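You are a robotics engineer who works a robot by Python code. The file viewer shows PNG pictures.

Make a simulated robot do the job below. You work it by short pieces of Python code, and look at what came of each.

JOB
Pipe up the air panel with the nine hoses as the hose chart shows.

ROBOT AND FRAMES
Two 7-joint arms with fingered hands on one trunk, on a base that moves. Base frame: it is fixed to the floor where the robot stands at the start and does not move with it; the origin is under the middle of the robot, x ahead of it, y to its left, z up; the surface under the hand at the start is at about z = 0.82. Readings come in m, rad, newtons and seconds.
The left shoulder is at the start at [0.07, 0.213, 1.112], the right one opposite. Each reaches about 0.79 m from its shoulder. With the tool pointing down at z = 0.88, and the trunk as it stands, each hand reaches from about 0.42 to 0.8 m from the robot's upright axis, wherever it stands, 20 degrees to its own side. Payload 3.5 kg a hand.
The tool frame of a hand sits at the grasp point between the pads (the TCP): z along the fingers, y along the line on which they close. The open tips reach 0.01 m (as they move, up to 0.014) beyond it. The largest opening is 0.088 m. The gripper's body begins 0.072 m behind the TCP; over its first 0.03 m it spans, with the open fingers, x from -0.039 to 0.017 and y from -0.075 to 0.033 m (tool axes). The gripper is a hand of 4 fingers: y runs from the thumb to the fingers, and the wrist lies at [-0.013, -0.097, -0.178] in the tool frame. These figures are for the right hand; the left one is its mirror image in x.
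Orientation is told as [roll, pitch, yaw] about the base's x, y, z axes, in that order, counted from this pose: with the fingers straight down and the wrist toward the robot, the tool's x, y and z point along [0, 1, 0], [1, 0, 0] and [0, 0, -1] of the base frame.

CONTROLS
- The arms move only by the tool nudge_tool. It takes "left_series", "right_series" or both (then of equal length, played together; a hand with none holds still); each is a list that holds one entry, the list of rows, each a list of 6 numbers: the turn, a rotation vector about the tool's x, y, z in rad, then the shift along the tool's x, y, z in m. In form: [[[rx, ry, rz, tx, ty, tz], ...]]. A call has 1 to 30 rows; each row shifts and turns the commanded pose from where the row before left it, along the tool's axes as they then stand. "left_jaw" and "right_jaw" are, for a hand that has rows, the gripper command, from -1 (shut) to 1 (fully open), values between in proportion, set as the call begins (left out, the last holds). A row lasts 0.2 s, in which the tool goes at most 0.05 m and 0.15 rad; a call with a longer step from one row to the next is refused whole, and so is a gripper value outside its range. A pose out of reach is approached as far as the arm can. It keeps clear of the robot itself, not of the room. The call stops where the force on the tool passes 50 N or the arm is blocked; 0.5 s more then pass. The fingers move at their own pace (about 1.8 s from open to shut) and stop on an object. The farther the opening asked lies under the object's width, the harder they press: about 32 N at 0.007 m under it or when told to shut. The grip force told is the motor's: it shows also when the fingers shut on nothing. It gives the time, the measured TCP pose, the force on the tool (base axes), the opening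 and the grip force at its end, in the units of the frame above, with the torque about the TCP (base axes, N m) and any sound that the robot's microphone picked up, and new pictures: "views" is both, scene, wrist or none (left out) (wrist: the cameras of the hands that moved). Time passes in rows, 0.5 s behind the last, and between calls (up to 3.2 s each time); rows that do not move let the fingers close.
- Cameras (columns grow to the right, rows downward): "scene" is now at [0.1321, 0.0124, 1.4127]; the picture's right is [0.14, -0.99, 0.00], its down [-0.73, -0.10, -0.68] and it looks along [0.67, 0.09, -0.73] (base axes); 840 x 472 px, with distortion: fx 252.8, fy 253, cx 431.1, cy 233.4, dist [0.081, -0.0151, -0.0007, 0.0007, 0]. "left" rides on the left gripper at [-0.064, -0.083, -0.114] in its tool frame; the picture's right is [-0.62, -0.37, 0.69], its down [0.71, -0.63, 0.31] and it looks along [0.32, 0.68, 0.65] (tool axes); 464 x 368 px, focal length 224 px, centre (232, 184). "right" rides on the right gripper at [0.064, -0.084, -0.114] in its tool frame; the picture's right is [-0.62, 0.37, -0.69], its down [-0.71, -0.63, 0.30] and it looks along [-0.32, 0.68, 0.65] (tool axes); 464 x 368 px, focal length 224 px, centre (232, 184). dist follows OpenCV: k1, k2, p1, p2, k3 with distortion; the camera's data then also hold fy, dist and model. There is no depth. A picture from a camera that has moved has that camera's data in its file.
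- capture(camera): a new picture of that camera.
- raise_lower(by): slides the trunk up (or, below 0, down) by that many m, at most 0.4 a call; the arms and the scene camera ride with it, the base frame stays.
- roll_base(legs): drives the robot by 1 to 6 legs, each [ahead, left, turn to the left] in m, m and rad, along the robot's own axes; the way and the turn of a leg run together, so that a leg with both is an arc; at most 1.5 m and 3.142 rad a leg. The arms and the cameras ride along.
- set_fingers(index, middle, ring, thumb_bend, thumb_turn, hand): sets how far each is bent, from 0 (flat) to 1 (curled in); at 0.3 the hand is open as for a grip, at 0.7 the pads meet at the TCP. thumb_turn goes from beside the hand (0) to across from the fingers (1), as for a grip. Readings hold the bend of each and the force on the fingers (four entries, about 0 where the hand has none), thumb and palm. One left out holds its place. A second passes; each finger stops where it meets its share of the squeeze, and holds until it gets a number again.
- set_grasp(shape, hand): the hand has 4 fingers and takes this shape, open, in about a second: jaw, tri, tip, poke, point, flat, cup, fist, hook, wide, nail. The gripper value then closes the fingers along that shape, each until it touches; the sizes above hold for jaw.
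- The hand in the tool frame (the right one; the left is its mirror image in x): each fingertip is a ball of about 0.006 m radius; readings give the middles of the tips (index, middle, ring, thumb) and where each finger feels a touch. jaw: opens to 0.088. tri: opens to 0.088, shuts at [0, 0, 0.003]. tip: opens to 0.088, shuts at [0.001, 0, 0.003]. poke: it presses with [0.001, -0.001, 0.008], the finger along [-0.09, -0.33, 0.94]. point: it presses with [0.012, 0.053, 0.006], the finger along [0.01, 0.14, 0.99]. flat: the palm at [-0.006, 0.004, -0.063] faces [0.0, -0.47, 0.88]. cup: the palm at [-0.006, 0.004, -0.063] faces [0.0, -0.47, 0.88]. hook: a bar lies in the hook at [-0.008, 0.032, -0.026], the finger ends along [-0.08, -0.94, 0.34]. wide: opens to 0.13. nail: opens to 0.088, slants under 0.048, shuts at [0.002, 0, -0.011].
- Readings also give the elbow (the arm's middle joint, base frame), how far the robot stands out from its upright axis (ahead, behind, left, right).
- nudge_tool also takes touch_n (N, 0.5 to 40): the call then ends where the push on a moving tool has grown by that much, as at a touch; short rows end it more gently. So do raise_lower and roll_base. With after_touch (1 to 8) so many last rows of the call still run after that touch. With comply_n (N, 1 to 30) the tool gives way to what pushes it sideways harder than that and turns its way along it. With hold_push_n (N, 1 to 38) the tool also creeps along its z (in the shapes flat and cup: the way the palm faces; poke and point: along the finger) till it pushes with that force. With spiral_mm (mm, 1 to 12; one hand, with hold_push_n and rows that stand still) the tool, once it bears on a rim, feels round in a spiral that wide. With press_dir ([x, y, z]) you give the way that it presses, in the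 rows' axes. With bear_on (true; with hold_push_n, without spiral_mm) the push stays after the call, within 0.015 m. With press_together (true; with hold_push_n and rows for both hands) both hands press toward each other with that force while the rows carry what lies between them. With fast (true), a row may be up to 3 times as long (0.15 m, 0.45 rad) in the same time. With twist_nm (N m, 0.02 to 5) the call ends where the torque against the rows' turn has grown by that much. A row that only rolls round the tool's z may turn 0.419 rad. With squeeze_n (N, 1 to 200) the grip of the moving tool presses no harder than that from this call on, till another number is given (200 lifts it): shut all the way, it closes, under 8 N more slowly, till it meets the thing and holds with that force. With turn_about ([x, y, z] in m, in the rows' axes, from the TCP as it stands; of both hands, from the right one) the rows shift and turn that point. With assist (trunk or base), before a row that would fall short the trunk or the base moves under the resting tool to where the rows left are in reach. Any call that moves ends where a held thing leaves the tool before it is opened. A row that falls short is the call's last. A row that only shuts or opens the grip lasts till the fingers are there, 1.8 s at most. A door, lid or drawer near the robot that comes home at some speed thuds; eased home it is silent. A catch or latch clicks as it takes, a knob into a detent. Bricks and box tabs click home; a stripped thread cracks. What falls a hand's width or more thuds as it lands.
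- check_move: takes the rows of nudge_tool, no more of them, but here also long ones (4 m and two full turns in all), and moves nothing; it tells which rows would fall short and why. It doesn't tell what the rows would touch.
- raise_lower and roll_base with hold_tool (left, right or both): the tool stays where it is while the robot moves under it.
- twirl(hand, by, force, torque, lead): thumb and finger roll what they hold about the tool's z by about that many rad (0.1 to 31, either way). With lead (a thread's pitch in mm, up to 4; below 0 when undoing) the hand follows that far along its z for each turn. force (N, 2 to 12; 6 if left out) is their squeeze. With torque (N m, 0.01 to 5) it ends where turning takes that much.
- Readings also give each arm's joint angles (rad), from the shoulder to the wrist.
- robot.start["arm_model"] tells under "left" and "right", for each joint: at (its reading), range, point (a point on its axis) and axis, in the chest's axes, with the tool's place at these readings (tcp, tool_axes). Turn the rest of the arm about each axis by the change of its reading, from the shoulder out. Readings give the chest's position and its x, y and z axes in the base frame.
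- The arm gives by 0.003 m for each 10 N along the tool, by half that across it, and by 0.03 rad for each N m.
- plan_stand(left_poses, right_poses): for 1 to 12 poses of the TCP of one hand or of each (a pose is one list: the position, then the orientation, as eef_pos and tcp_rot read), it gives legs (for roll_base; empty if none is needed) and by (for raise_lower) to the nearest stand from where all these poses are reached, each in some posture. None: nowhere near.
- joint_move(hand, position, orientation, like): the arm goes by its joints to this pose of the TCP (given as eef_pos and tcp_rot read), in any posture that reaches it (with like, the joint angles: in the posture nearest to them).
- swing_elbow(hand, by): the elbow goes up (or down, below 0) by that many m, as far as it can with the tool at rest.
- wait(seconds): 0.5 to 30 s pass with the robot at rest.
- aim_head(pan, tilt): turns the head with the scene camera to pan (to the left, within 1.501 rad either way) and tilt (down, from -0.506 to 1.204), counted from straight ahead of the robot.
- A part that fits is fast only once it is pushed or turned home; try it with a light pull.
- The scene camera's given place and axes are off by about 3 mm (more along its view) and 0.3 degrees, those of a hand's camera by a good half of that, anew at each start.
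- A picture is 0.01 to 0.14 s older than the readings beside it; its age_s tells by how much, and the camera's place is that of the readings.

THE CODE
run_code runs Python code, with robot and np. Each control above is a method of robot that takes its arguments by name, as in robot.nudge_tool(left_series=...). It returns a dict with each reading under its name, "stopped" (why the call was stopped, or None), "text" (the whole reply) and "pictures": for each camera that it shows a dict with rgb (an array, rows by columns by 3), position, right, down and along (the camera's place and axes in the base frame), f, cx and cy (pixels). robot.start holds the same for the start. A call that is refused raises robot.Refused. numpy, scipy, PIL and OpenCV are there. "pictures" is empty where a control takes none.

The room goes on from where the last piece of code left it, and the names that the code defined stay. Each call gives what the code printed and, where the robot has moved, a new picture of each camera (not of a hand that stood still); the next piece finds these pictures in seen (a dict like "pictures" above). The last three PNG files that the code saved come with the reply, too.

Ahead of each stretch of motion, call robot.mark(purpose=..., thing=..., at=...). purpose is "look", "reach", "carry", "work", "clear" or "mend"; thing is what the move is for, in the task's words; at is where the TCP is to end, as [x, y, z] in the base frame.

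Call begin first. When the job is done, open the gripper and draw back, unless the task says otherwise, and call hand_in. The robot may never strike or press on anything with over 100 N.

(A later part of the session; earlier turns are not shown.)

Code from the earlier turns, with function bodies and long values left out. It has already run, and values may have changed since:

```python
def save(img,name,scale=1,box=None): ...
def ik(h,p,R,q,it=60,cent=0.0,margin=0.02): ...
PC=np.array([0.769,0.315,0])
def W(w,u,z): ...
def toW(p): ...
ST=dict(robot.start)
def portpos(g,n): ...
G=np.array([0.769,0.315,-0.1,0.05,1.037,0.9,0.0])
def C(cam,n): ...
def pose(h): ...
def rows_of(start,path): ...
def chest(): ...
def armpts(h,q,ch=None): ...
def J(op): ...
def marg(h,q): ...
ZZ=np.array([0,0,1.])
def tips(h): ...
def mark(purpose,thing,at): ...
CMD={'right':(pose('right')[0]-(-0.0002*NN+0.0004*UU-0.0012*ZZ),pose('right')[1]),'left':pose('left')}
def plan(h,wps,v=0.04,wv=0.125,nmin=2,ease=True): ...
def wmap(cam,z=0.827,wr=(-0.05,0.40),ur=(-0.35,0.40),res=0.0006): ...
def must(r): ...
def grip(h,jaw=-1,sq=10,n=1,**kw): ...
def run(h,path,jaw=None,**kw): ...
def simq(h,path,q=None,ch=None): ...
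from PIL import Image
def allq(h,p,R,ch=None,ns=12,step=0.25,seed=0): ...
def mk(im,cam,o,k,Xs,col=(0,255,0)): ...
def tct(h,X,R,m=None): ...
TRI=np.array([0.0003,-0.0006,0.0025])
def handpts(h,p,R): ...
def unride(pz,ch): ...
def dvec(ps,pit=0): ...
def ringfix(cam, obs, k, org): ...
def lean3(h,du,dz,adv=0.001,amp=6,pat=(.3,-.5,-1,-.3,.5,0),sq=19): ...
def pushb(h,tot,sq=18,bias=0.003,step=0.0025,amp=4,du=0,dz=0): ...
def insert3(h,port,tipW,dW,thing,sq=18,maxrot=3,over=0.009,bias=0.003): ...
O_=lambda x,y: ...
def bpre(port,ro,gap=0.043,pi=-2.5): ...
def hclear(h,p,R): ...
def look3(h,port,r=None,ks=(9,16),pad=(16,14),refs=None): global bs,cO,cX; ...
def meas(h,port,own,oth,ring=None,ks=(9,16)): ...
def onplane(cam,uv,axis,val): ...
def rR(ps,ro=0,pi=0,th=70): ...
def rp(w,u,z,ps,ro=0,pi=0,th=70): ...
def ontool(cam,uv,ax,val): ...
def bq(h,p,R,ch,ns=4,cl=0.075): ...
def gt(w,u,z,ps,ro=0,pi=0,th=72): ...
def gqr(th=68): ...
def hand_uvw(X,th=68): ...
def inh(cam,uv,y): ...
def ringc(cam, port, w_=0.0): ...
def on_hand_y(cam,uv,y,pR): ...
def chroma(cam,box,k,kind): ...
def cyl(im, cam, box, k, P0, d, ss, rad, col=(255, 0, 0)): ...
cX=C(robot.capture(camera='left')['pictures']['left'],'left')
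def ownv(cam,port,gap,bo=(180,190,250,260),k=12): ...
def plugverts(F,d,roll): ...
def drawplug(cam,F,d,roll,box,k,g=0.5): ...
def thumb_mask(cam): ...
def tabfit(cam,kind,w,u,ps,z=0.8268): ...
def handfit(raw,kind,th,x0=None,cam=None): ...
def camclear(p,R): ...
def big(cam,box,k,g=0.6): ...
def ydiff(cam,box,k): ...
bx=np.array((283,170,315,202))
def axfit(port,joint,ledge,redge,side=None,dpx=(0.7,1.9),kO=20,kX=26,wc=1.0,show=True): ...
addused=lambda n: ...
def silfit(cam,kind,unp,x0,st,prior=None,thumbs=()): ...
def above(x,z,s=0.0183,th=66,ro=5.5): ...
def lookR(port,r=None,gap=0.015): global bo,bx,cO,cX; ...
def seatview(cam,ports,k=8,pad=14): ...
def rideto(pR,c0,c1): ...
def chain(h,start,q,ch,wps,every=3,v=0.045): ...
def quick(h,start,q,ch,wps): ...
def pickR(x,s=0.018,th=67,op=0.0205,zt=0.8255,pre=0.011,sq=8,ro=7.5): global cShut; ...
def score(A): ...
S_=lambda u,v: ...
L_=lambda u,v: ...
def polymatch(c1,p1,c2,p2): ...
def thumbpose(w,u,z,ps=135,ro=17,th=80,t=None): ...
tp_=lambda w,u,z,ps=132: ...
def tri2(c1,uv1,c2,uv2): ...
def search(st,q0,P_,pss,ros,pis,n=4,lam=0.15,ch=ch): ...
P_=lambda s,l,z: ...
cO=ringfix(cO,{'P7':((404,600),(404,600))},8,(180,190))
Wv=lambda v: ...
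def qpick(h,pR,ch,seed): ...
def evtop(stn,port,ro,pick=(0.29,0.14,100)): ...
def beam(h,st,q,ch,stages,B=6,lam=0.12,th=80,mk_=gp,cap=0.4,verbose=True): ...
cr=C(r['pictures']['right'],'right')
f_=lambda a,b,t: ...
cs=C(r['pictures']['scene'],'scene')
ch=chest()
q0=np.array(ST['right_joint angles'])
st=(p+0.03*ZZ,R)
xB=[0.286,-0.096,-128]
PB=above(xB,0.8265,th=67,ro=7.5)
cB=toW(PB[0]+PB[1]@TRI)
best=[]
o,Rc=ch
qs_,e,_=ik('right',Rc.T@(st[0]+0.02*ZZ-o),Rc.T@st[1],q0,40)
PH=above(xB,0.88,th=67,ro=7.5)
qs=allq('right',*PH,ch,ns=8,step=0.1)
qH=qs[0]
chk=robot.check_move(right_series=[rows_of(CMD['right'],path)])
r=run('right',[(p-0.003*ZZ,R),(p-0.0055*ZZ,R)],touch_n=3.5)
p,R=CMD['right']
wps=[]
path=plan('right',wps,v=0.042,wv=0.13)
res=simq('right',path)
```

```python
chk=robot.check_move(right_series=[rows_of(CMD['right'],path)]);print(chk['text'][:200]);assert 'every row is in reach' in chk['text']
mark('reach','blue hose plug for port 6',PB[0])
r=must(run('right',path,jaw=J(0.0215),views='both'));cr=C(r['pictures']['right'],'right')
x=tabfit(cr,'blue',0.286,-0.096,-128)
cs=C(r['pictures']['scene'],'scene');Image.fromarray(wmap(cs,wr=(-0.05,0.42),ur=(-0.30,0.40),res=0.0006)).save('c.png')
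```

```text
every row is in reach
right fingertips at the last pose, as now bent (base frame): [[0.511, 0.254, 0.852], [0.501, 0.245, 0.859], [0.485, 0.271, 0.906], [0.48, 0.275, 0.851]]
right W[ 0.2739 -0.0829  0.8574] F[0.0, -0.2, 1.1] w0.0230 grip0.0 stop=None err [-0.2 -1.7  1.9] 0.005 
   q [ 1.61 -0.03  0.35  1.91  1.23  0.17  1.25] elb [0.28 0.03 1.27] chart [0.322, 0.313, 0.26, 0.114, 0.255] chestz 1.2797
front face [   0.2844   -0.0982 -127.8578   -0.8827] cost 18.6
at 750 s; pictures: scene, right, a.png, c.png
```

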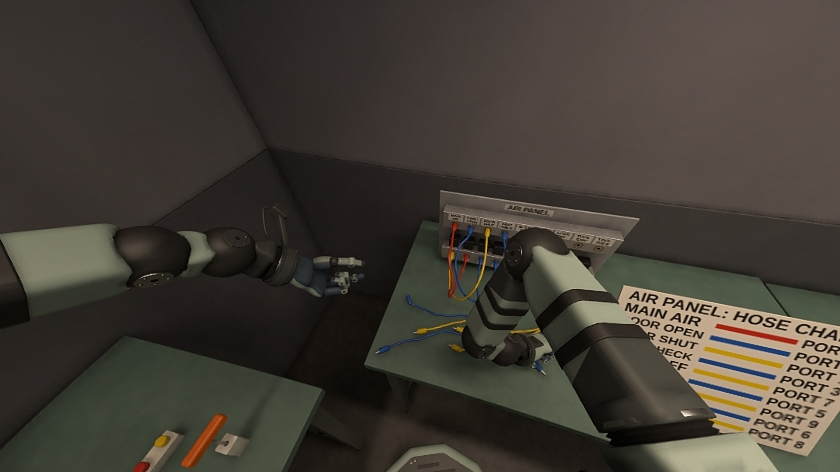

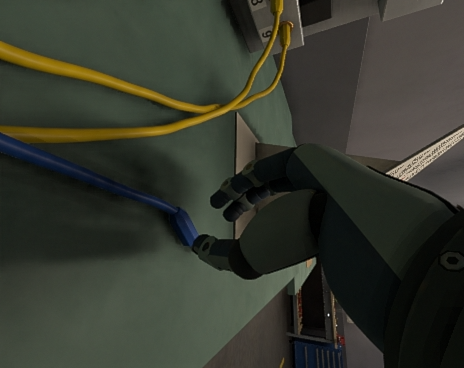

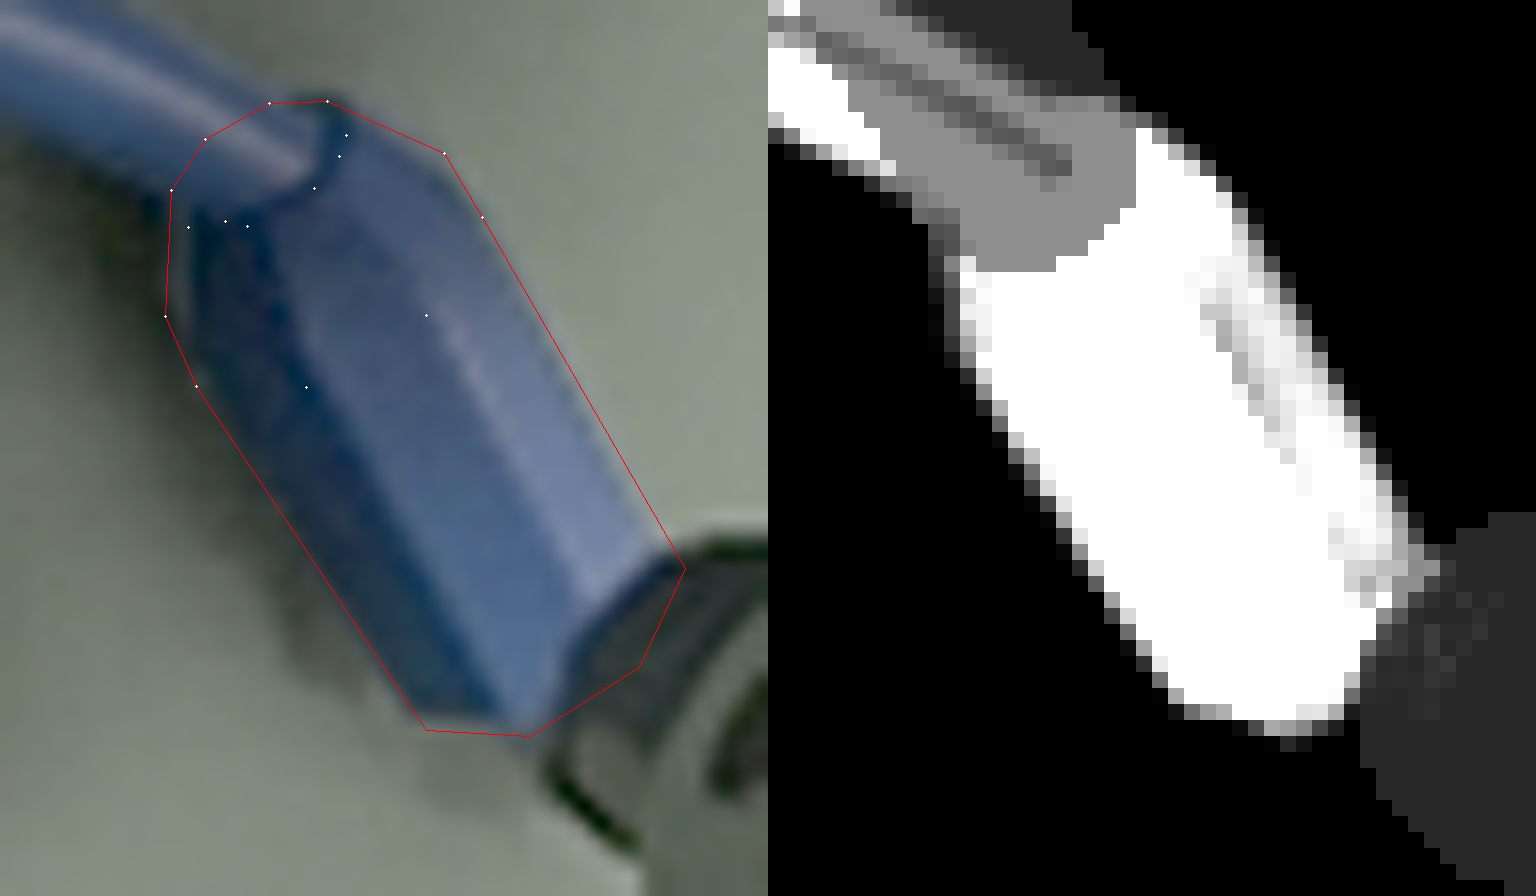

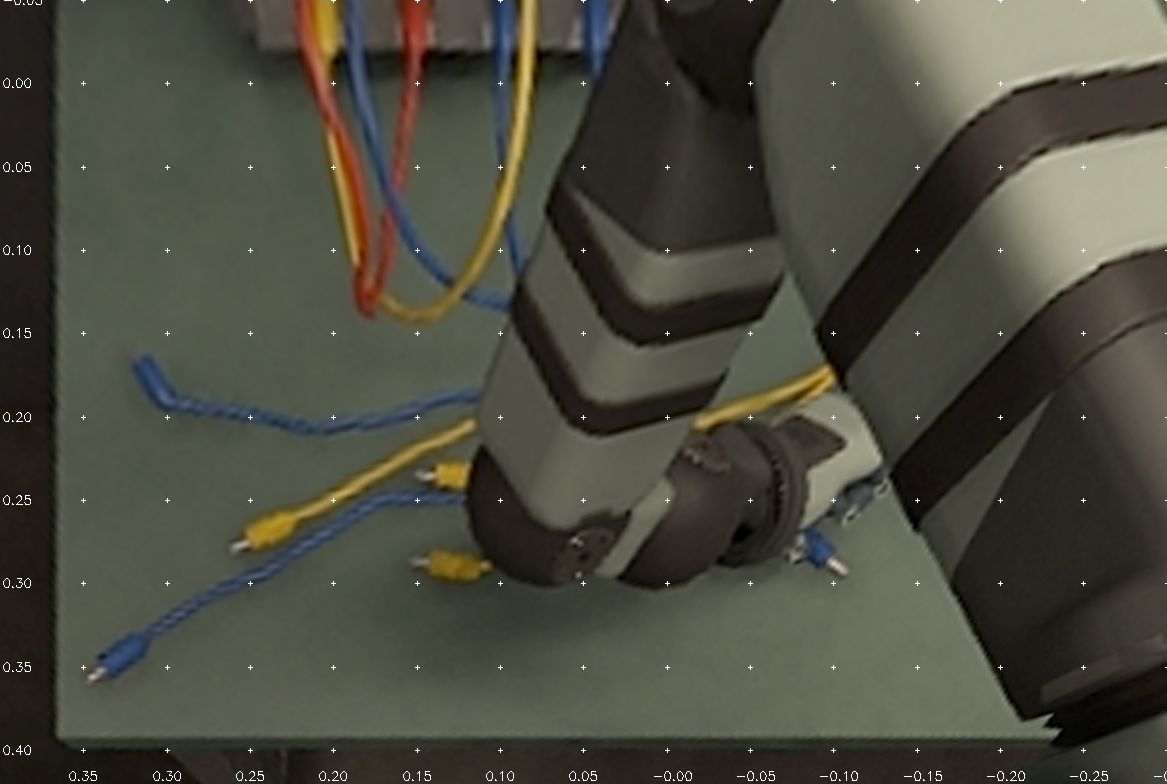

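```python
r=pickR(x,s=0.0175,th=68,ro=6.5)
p,R=CMD['right'];mark('carry','blue hose plug to port 6',rp(0.048,-0.047,0.892,0,-28,0,65)[0])
r=run('right',[(p+0.003*ZZ,R),(p+0.009*ZZ,R)],views='wrist');gqr(68)
save(big(r['pictures']['right'],(175,190,245,270),12,0.5),'b.png')
```

```text
right W[ 0.2724 -0.0843  0.84  ] F[-0.1, -0.7, -0.4] w0.0203 grip0.1 stop=None err [-0.1 -0.4 -0.2] 0.007 
   q [ 1.57 -0.02  0.33  1.86  1.2   0.2   1.23] elb [0.29 0.03 1.25] chart [0.313, 0.305, 0.251, 0.113, 0.25] chestz 1.2797
   above [[0.2561, -0.0908, 0.8359], [0.2654, -0.1008, 0.841], [0.2854, -0.0738, 0.8364]] 0.0203 off [-0.      0.0002  0.0108]
right W[ 0.2706 -0.0849  0.8326] F[-0.1, 0.3, 0.4] w0.0159 grip0.0 stop=stopped in row 4 (right hand): the force on the tool changed by as much as was asked; the commanded pose now lies on the row's line, as far along as the tool got err [-1.8 -0.5  3.4] 0.007 
   q [ 1.55 -0.03  0.32  1.83  1.2   0.2   1.23] elb [0.29 0.03 1.25] chart [0.309, 0.302, 0.249, 0.113, 0.249] chestz 1.2797
   down [[0.2559, -0.0894, 0.8288], [0.2645, -0.0999, 0.835], [0.2832, -0.0764, 0.8288]] [0.0, 0.0, 0.0, 0.0, 0.1, 0.0] 0.0159 off [-0.0018 -0.0004  0.0034]
right W[ 0.2709 -0.0838  0.8345] F[0.2, -1.0, 6.9] w0.0047 grip8.3 stop=None 
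   q [ 1.55 -0.03  0.32  1.83  1.2   0.2   1.23] elb [0.29 0.03 1.25] chart [0.312, 0.305, 0.251, 0.114, 0.251] chestz 1.2803
   tips [0.0078, 0.0111, 0.0028] [-0.0015, -0.0087, 0.0028] ff [4.1, 6.5, 0.0, 0.0, 9.3, 0.1] touch [[0.0083, 0.0068, 0.0049], [-0.0043, 0.0081, 0.0075], None, [-0.0003, -0.0056, 0.0039]] t 754.2
   contact-tip (out,fwd) I,M,T [(2.1, 0.3), (4.2, -1.3), (1.5, -0.7)] ff [4.1, 6.5, 0.0, 0.0, 9.3, 0.1] w 0.0047 grip 8.3
   tips (fwd,y,up) [[-6.8, 11.1, -3.1], [7.5, 9.6, 1.3], [1.8, -8.7, 0.4]] contacts [[-6.5, 6.8, -5.2], [6.1, 8.1, -2.9], [1.1, -5.6, -1.1]]
[[0.2579, -0.0862, 0.8303], [0.2683, -0.0962, 0.8345], [0.279, -0.0806, 0.8315]]
right W[ 0.2706 -0.0862  0.8391] F[0.4, 0.2, -0.5] w0.0045 grip8.0 stop=None err [-0.  -1.3 -2.5] 0.004 
   q [ 1.57 -0.03  0.32  1.86  1.2   0.2   1.23] elb [0.28 0.03 1.25] chart [0.313, 0.305, 0.251, 0.114, 0.251] chestz 1.2799
   contact-tip (out,fwd) I,M,T [(0.8, -0.0), (6.1, 0.0), (2.0, 0.1)] ff [3.1, 3.5, 0.0, 0.0, 6.3, 0.1] w 0.0045 grip 8.0
   tips (fwd,y,up) [[-6.2, 10.2, -3.5], [6.8, 8.3, 1.7], [0.7, -9.7, -0.9]] contacts [[-6.3, 7.0, -4.3], [6.8, 5.8, -4.5], [0.8, -5.4, -2.9]]
at 755 s; pictures: scene, right, a.png, b.png
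```

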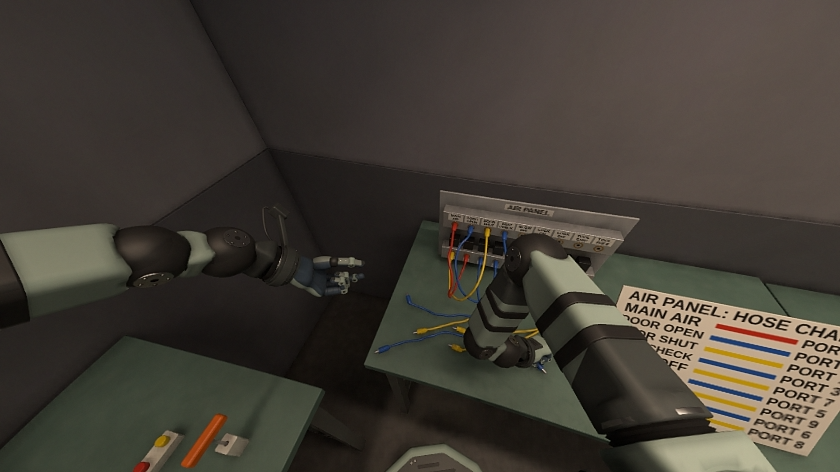

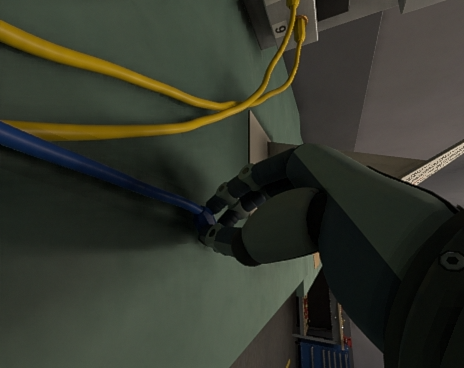

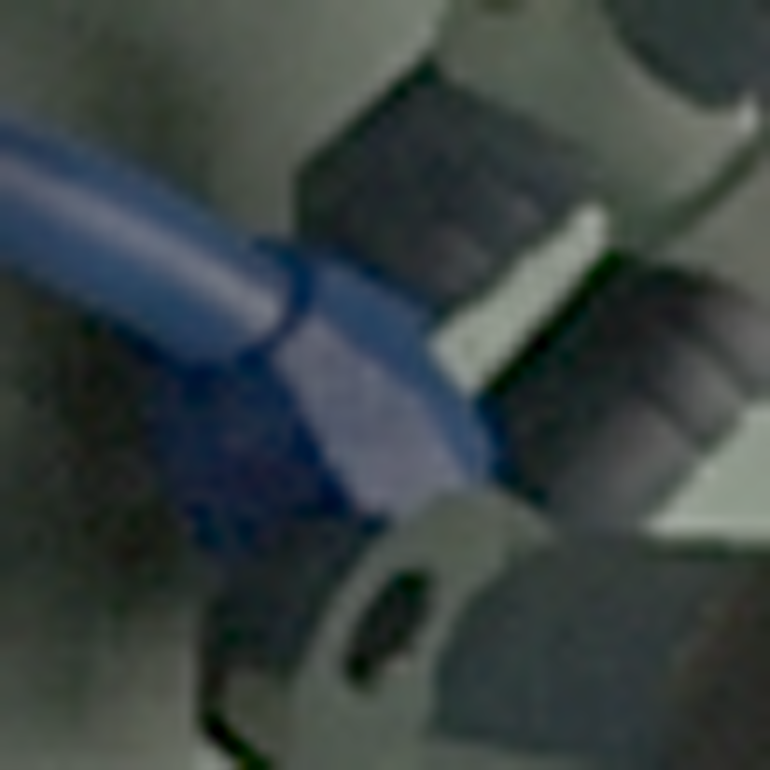

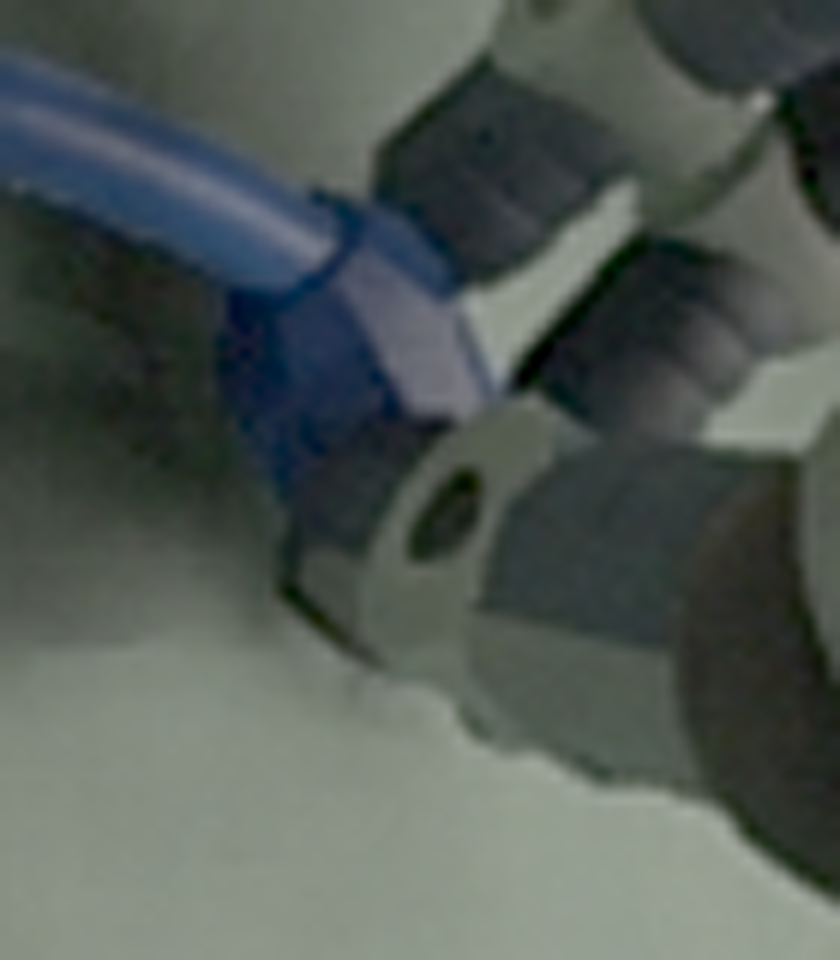

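```python
p,R=CMD['right'];mark('mend','blue hose plug: pinch it deeper',p-0.008*ZZ)
r=run('right',[(p-0.003*ZZ,R),(p-0.005*ZZ,R),(p-0.006*ZZ,R),(p-0.006*ZZ,R)],jaw=J(0.0195),views='wrist');print(np.round(toW(tips('right'))[[0,1,3]],4).tolist(),ST['right_finger forces'])
cr=C(r['pictures']['right'],'right');x2=tabfit(cr,'blue',*x[:3])
```

```text
right W[ 0.2728 -0.0849  0.835 ] F[0.1, 0.4, 0.9] w0.0205 grip0.1 stop=None err [2.2 0.3 0. ] 0.002 
   q [ 1.56 -0.03  0.32  1.84  1.2   0.2   1.23] elb [0.29 0.03 1.25] chart [0.311, 0.304, 0.25, 0.113, 0.25] chestz 1.28
[[0.2553, -0.0928, 0.8308], [0.2648, -0.1013, 0.8358], [0.2864, -0.0759, 0.8302]] [0.0, 0.1, 0.0, 0.0, 0.0, 0.0]
front face [   0.2822   -0.0986 -128.1788   -6.6711] cost 16.4
at 756 s; pictures: scene, right, a.png
```

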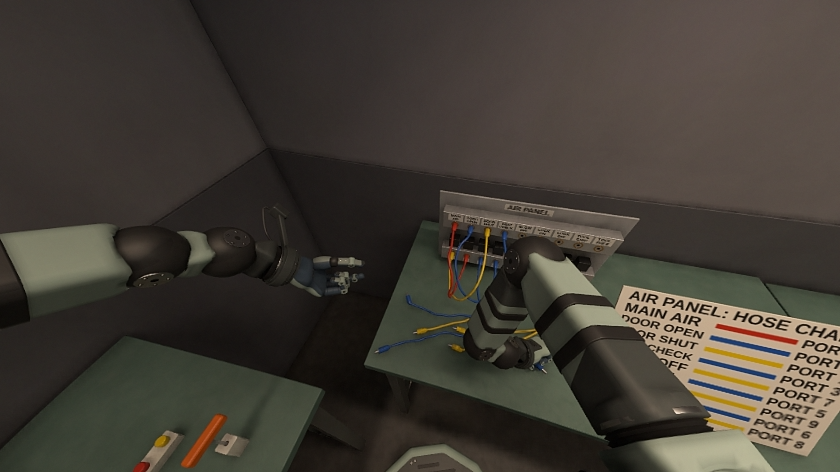

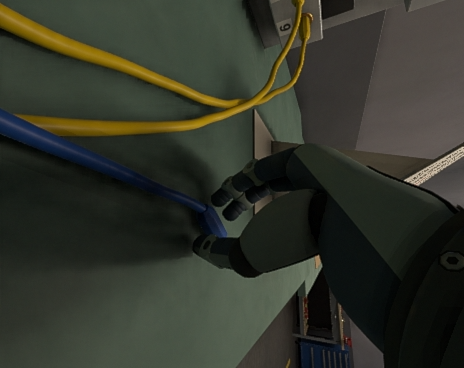

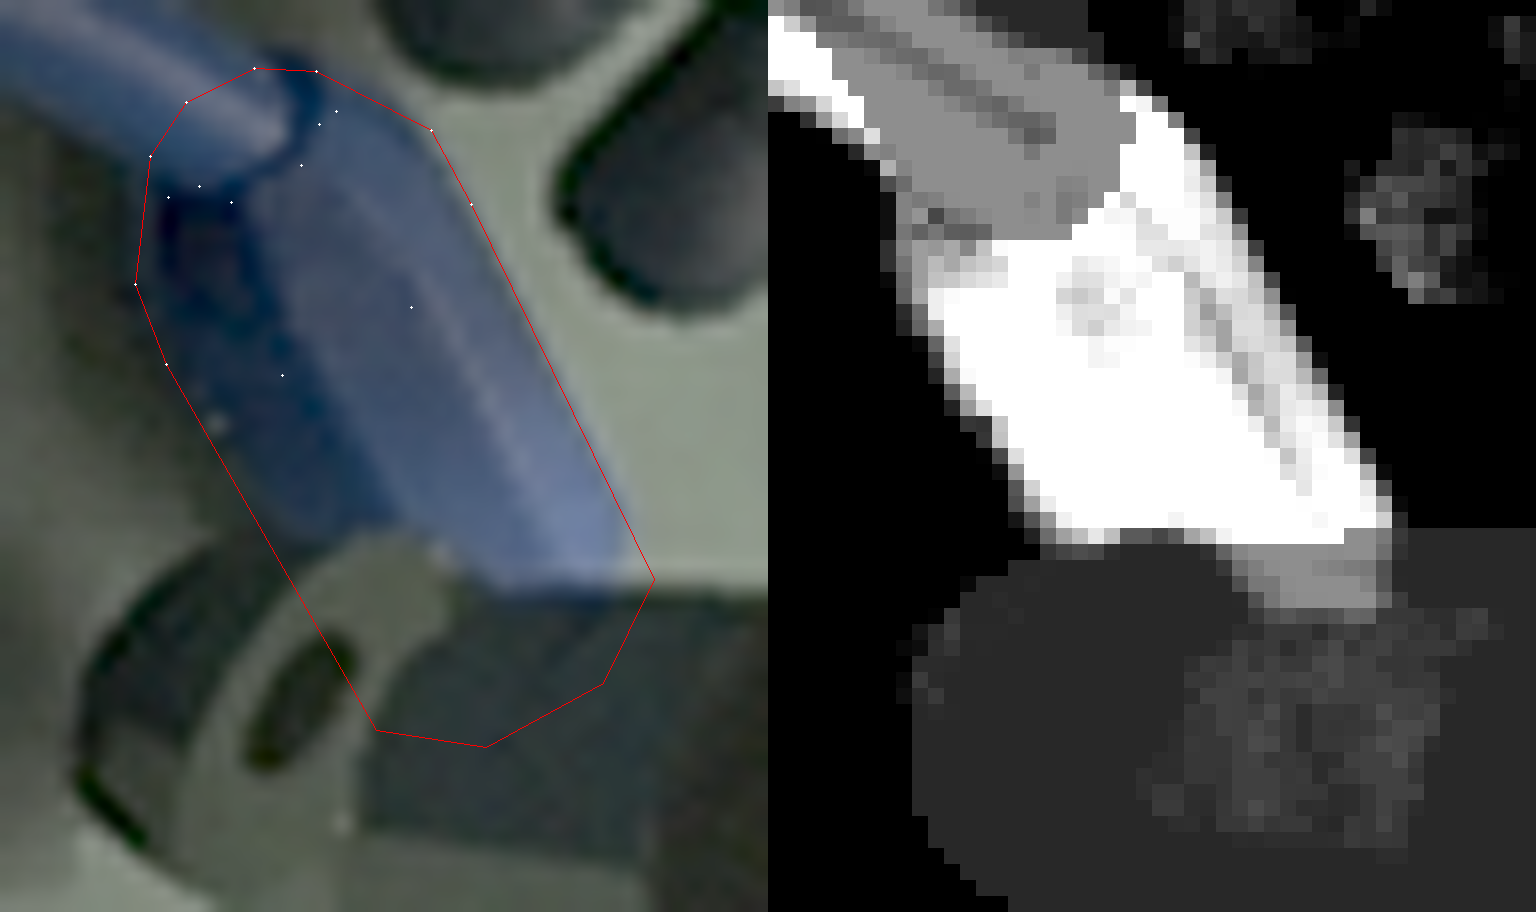

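```python
h='right';x=x2;th=71.5;R=rR(x[2],6.5,0,th)
X=W(x[0],x[1],0.8278)-0.0168*dvec(x[2])+0.0008*dvec(x[2]+90);pg=tct(h,X,R)
r=run(h,plan(h,[(pg+0.001*ZZ,R),(pg-0.0012*ZZ,R)],v=0.002,wv=0.03,ease=False),jaw=J(0.0165));print('   down',np.round(toW(tips(h))[[0,1,3]],4).tolist(),ST['right_finger forces'],'off',np.round(toW(pose(h)[0])-toW(pg),4))
r=grip(h,sq=8,n=3,views='wrist');gqr(th);print(np.round(toW(tips(h))[[0,1,3]],4).tolist())
save(big(r['pictures']['right'],(175,190,245,270),12,0.5),'a.png')
```

```text
right W[ 0.2696 -0.0842  0.8308] F[1.9, -0.1, 7.5] w0.0143 grip0.1 stop=None err [-1.   1.5  1.7] 0.007 
   q [ 1.55 -0.02  0.31  1.87  1.18  0.28  1.29] elb [0.29 0.03 1.25] chart [0.307, 0.3, 0.245, 0.115, 0.248] chestz 1.2801
   down [[0.2551, -0.0895, 0.8261], [0.2629, -0.0989, 0.8317], [0.2799, -0.0786, 0.8274]] [0.1, 0.0, 0.0, 0.0, 7.1, 0.0] off [-0.001   0.0015  0.0005]
right W[ 0.2693 -0.0842  0.8308] F[1.0, 0.0, 7.3] w0.0098 grip8.3 stop=None 
   q [ 1.55 -0.02  0.31  1.87  1.18  0.28  1.3 ] elb [0.28 0.03 1.25] chart [0.307, 0.3, 0.245, 0.115, 0.247] chestz 1.28
   tips [0.0073, 0.0113, 0.0031] [-0.0011, -0.0099, 0.0017] ff [8.4, 3.6, 0.1, 0.1, 7.7, 0.0] touch [[0.0088, 0.0094, 0.0069], [-0.0066, 0.0077, 0.0046], None, [-0.0013, -0.007, 0.0034]] t 758.7
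   contact-tip (out,fwd) I,M,T [(4.1, -0.2), (2.3, -1.2), (1.5, 0.7)] ff [8.4, 3.6, 0.1, 0.1, 7.7, 0.0] w 0.0098 grip 8.3
   tips (fwd,y,up) [[-6.4, 11.3, -2.8], [8.4, 11.1, 2.5], [1.1, -9.9, 1.2]] contacts [[-6.7, 9.4, -6.9], [7.2, 7.7, 0.2], [1.8, -7.0, -0.3]]
[[0.2562, -0.0868, 0.827], [0.2661, -0.0981, 0.8321], [0.2779, -0.0795, 0.8283]]
at 759 s; pictures: scene, right, a.png
```

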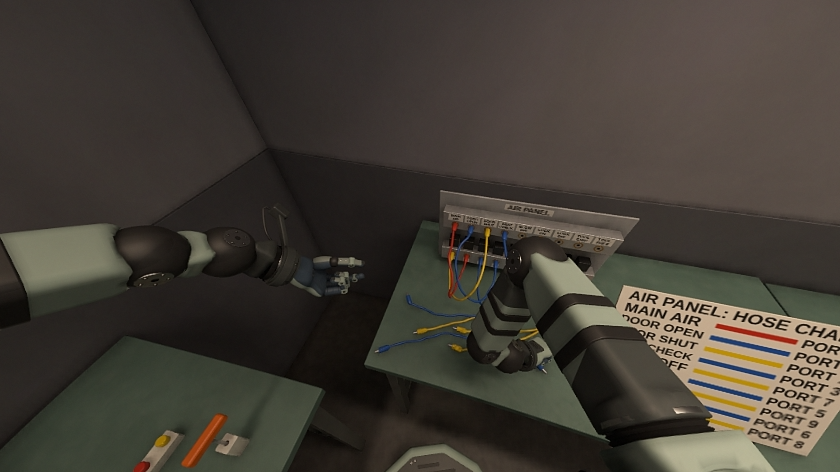

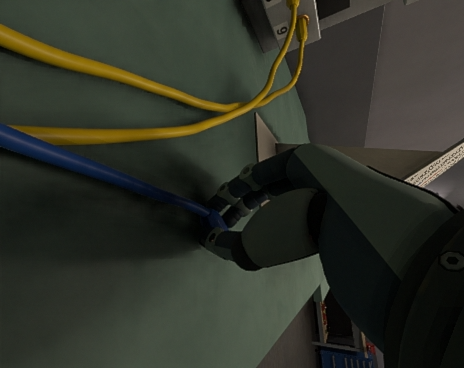

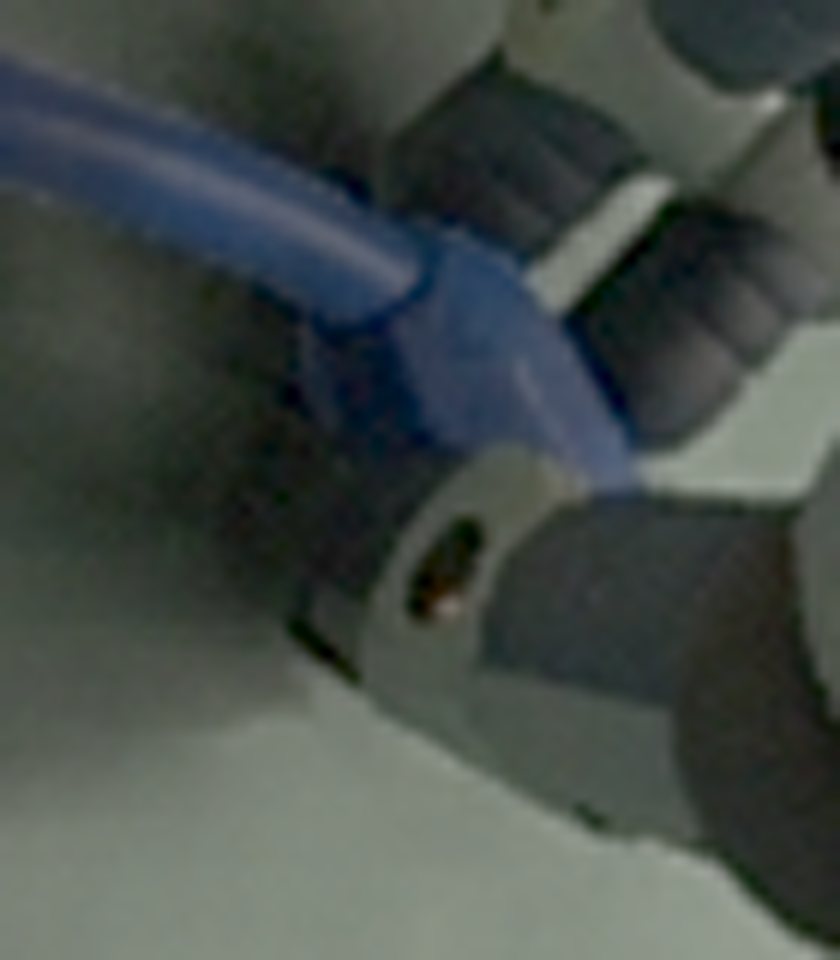

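```python
p,R=CMD['right'];mark('carry','blue hose plug to port 6',rp(0.048,-0.047,0.892,0,-28,0,68)[0])
r=run('right',[(p+0.003*ZZ,R),(p+0.006*ZZ,R),(p+0.012*ZZ,R)],views='wrist');gqr(71.5)
save(big(r['pictures']['right'],(175,190,245,270),12,0.5),'b.png')
ch=chest();q0=np.array(ST['right_joint angles'])
bC=beam('right',CMD['right'],q0,ch,[((0.305,-0.15,0.92),(-125,-112,-100),(-10,0,10),(0,15)),((0.20,-0.09,0.94),(-80,-60,-40),(-25,-10,5),(0,10)),((0.10,-0.06,0.905),(-25,-10),(-28,-18),(0,)),((0.048,-0.047,0.892),(0,),(-20,-28),(0,))],th=69,mk_=rp)
for a in bC[5]: print(a,hclear('right',*rp(*a,69)),camclear(*rp(*a,69)))
```

```text
right W[ 0.2708 -0.0858  0.8404] F[0.2, 0.0, -0.6] w0.0094 grip5.8 stop=None err [ 0.2 -0.1 -0.7] 0.008 
   q [ 1.58 -0.01  0.32  1.92  1.19  0.28  1.31] elb [0.29 0.03 1.25] chart [0.31, 0.301, 0.246, 0.112, 0.246] chestz 1.28
   contact-tip (out,fwd) I,M,T [(1.1, 0.1), (2.6, -0.5), (2.1, 0.6)] ff [3.4, 1.7, 0.0, 0.0, 5.0, 0.0] w 0.0094 grip 5.8
   tips (fwd,y,up) [[-6.0, 10.8, -2.6], [8.4, 11.1, 2.5], [1.1, -9.9, 1.2]] contacts [[-5.9, 7.3, -3.8], [7.9, 6.6, -0.1], [1.7, -5.9, -0.9]]
margin 0.36 rot 2.59 [(0.305, -0.15, 0.92, -125, -10, 15), (0.2, -0.09, 0.94, -60, -25, 10), (0.1, -0.06, 0.905, -25, -28, 0), (0.048, -0.047, 0.892, 0, -28, 0)] [ 1.86  0.38  0.07  1.35 -0.02 -0.2  -1.79]
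(0.305, -0.15, 0.92, -125, -10, 15) (0.037, 0.223) 0.199
(0.2, -0.09, 0.94, -60, -25, 10) (0.098, 0.139) 0.213
(0.1, -0.06, 0.905, -25, -28, 0) (0.119, 0.054) 0.15
(0.048, -0.047, 0.892, 0, -28, 0) (0.117, 0.025) 0.111
at 760 s; pictures: scene, right, b.png
```

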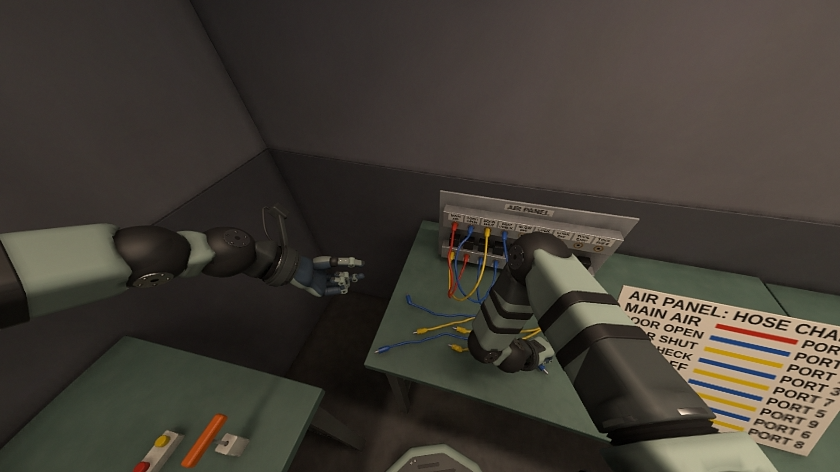

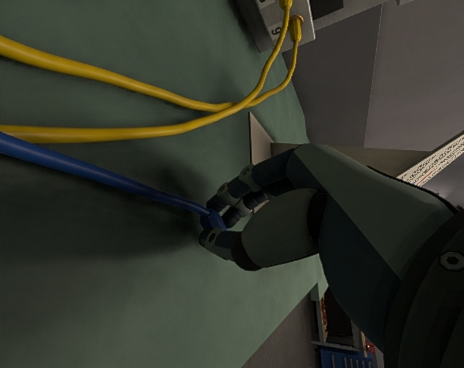

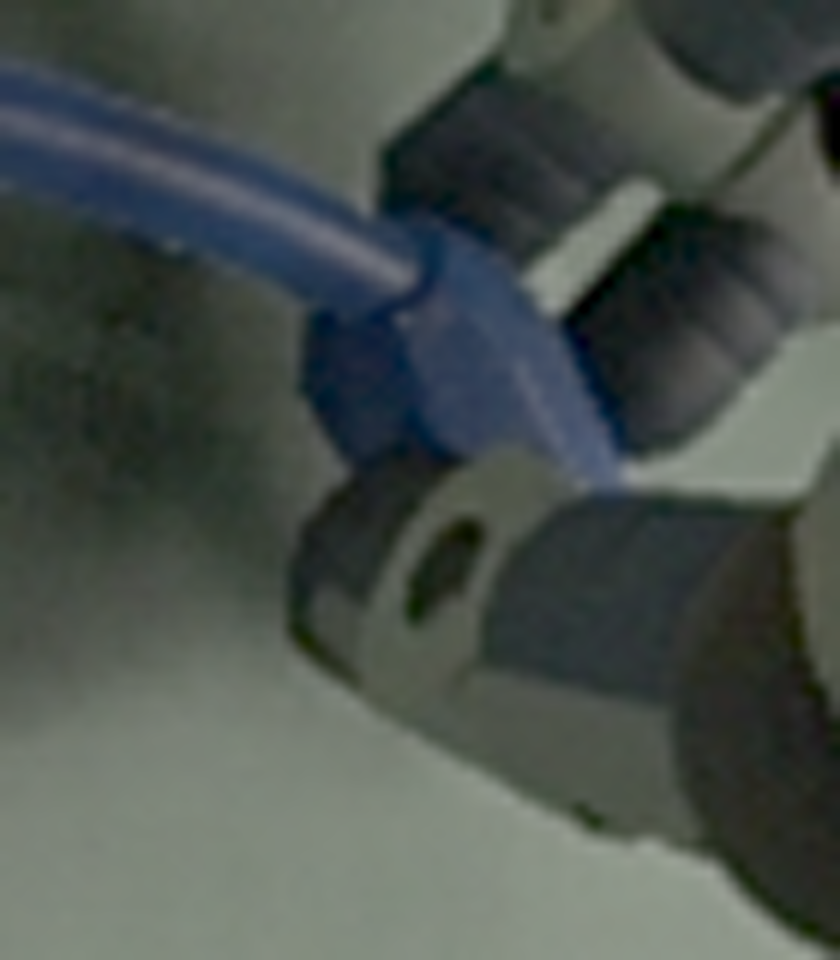

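```python
wps=[rp(0.285,-0.105,0.872,-127,0,5,71),rp(0.322,-0.158,0.955,-118,-12,15,70),rp(0.21,-0.095,0.95,-60,-25,10,69),rp(0.105,-0.058,0.908,-22,-28,0,68),rp(0.049,-0.047,0.892,0,-28,0,68)]
path=plan('right',wps,v=0.026,wv=0.11);res=simq('right',path);hc=min(hclear('right',*x_)[0] for x_ in path);print(len(path),res,hc,min(camclear(*x_) for x_ in path))
assert res[1]>0.12 and res[3]<0.003 and hc>0.045 and len(path)<=30
r=must(run('right',path,views='both'));gqr(70)
lookR('P6',r)
cs=C(r['pictures']['scene'],'scene');Image.fromarray(wmap(cs,wr=(-0.05,0.42),ur=(-0.30,0.40),res=0.0006)).save('c.png')
```

```text
26 (array([ 1.8639,  0.4292,  0.1408,  1.373 ,  0.0526, -0.1726, -1.8619]), 0.15, 0.148, 0.0) 0.048 0.11
right W[ 0.0525 -0.045   0.8936] F[-0.7, 0.2, 0.8] w0.0095 grip5.8 stop=None err [ 2.8  0.3 -0.3] 0.008 
   q [ 1.88  0.42  0.12  1.4   0.03 -0.15 -1.85] elb [ 0.27 -0.11  1.33] chart [0.287, 0.148, 0.145, 0.151, 0.121] chestz 1.279
   contact-tip (out,fwd) I,M,T [(0.3, 0.7), (3.7, 0.7), (0.8, -1.8)] ff [3.2, 1.6, 0.0, 0.1, 4.6, 0.0] w 0.0095 grip 5.8
   tips (fwd,y,up) [[-6.4, 10.9, -2.5], [6.7, 11.3, 2.4], [2.8, -11.4, 1.2]] contacts [[-5.7, 7.3, -2.8], [7.4, 7.6, -1.3], [0.9, -6.5, 0.4]]
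  refs [] 
[344 180 376 212]
at 765 s; pictures: scene, right, a.png, b.png, c.png
```

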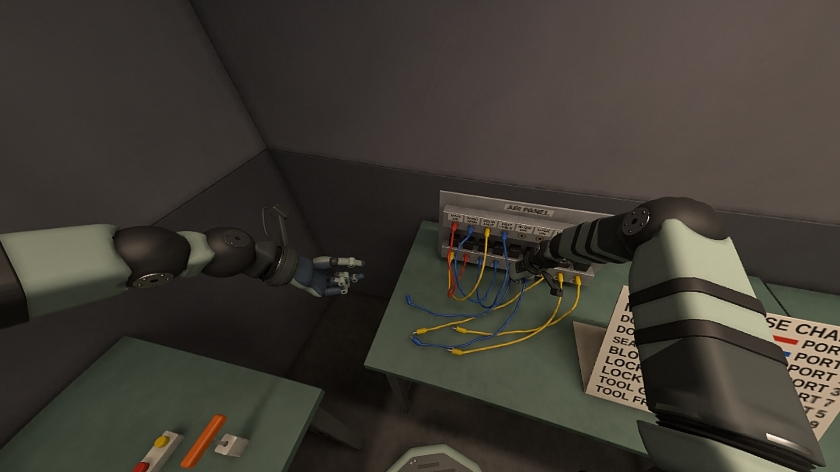

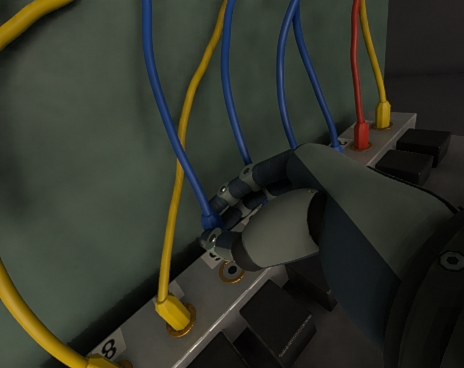

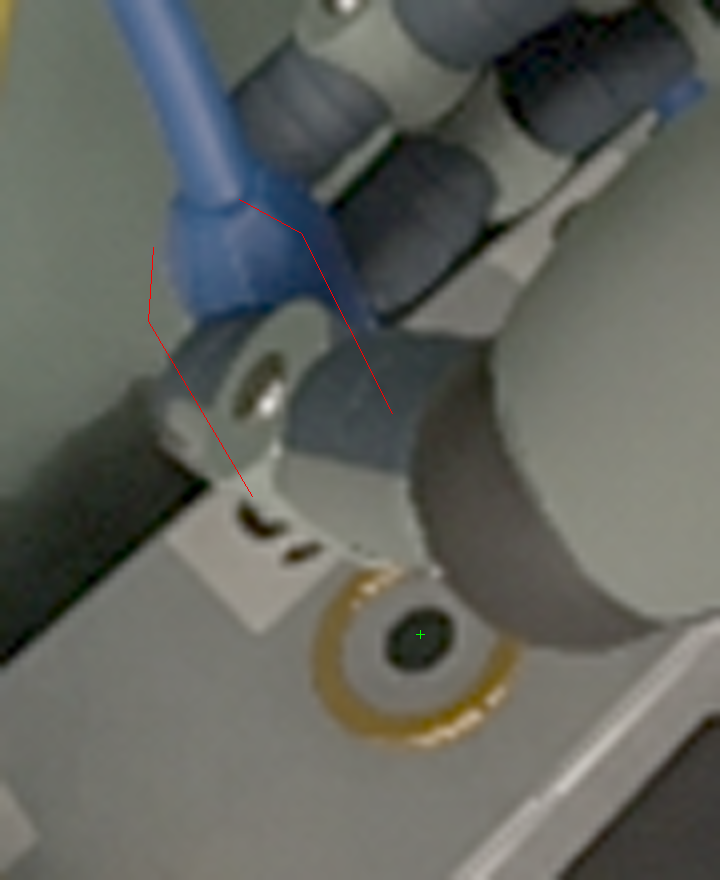

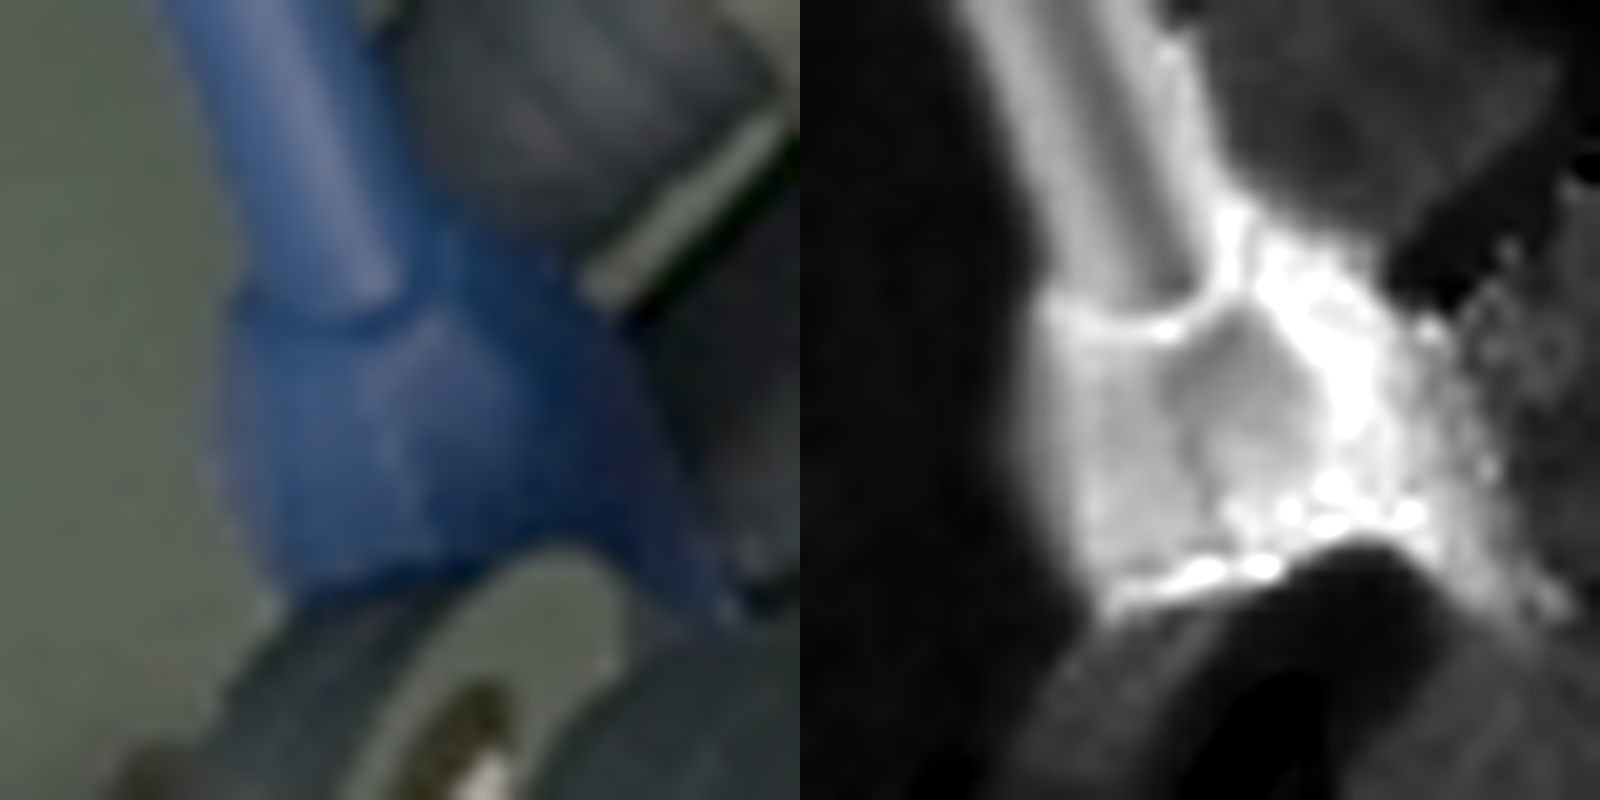

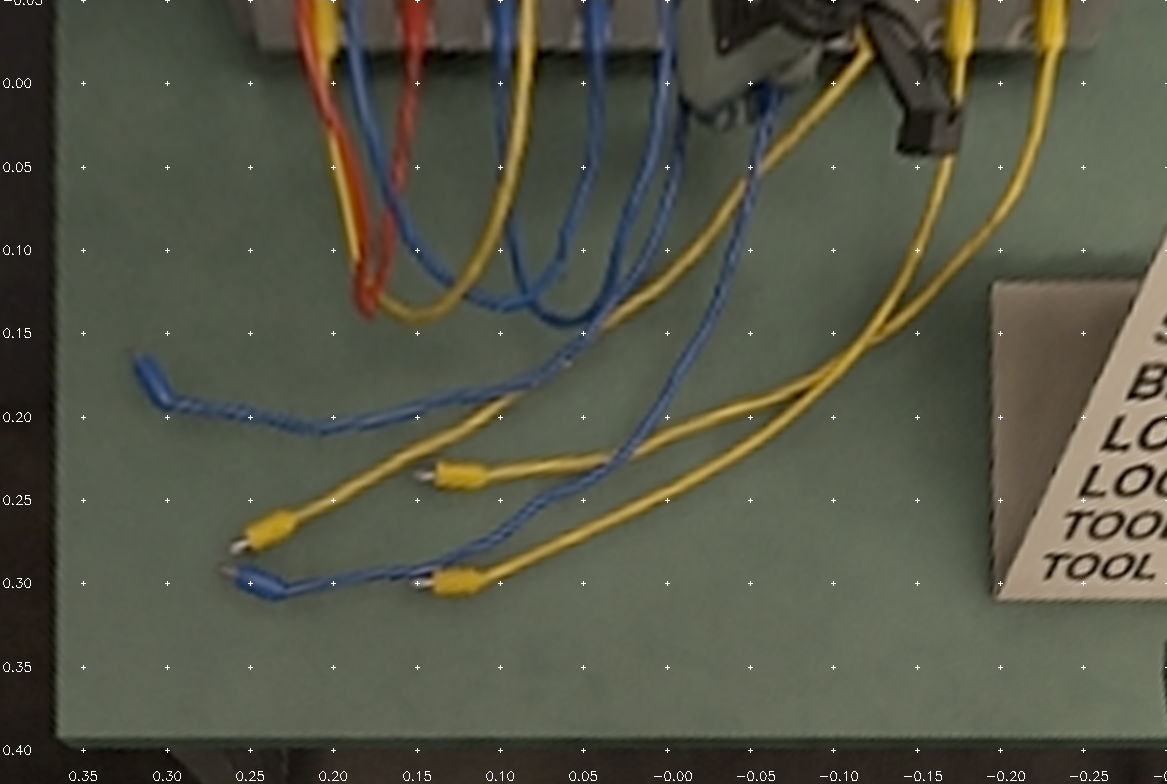

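```python
cO=ringfix(cO,{'P6':((420,639),(420,639))},8,(180,190))
kw=dict(joint=(345,265),ledge=[(207,475),(268,590)],redge=[(632,350),(738,590)])
t0,d0=axfit('P6',**kw)
t0,d0=axfit2('P6',**kw,prior=(1.0,-1.5,1.5,2.0));print(t0,d0)
tp=W(*t0);d=W(*d0)-PC
b_=bx+[-4,-4,4,4];im=cyl(big(cX,b_,22,0.7),cX,b_,22,tp,d,[-0.0445,-0.038,-0.014,-0.014,0],[0.004,0.0073,0.0073,0.003,0.003]);save(mk(im,cX,b_[:2],22,[portpos(G,'P7'),portpos(G,'P6')]),'c.png')
```

```text
shift W [ 0.2  0.  -0.3] [-0. -0.]
tip (gap,du,dz) mm [19.1  4.1 -5.2] +- [3.6 2.1 5.6] yaw,pitch [ 1.9 -9.1] +- [ 3.9 11. ] res [ 0.2 -0.2 -0.2  0.2 -0.1 -0.1  0.7  0.7  0.6 -0.3  0.1 -0.5]
in hand tip [33.1  3.9 -5.9] dir [56.7  5.8 -5.4]
tip (gap,du,dz) mm [17.   2.7 -0.7] +- [1.1 0.8 1.6] yaw,pitch [-0.7 -0.6] +- [1.4 3. ] res [ 0.1 -0.2 -0.1  0.2  0.1 -0.4 -0.3 -0.5  0.7  1.   0.7 -0.2 -0.  -0. ]
in hand tip [35.1  0.5 -2.5] dir [57.3 -0.3  0.8]
[ 0.017  -0.0473  0.8878] [-0.9999 -0.0122 -0.0111]
at 765 s; pictures: a.png, c.png
```

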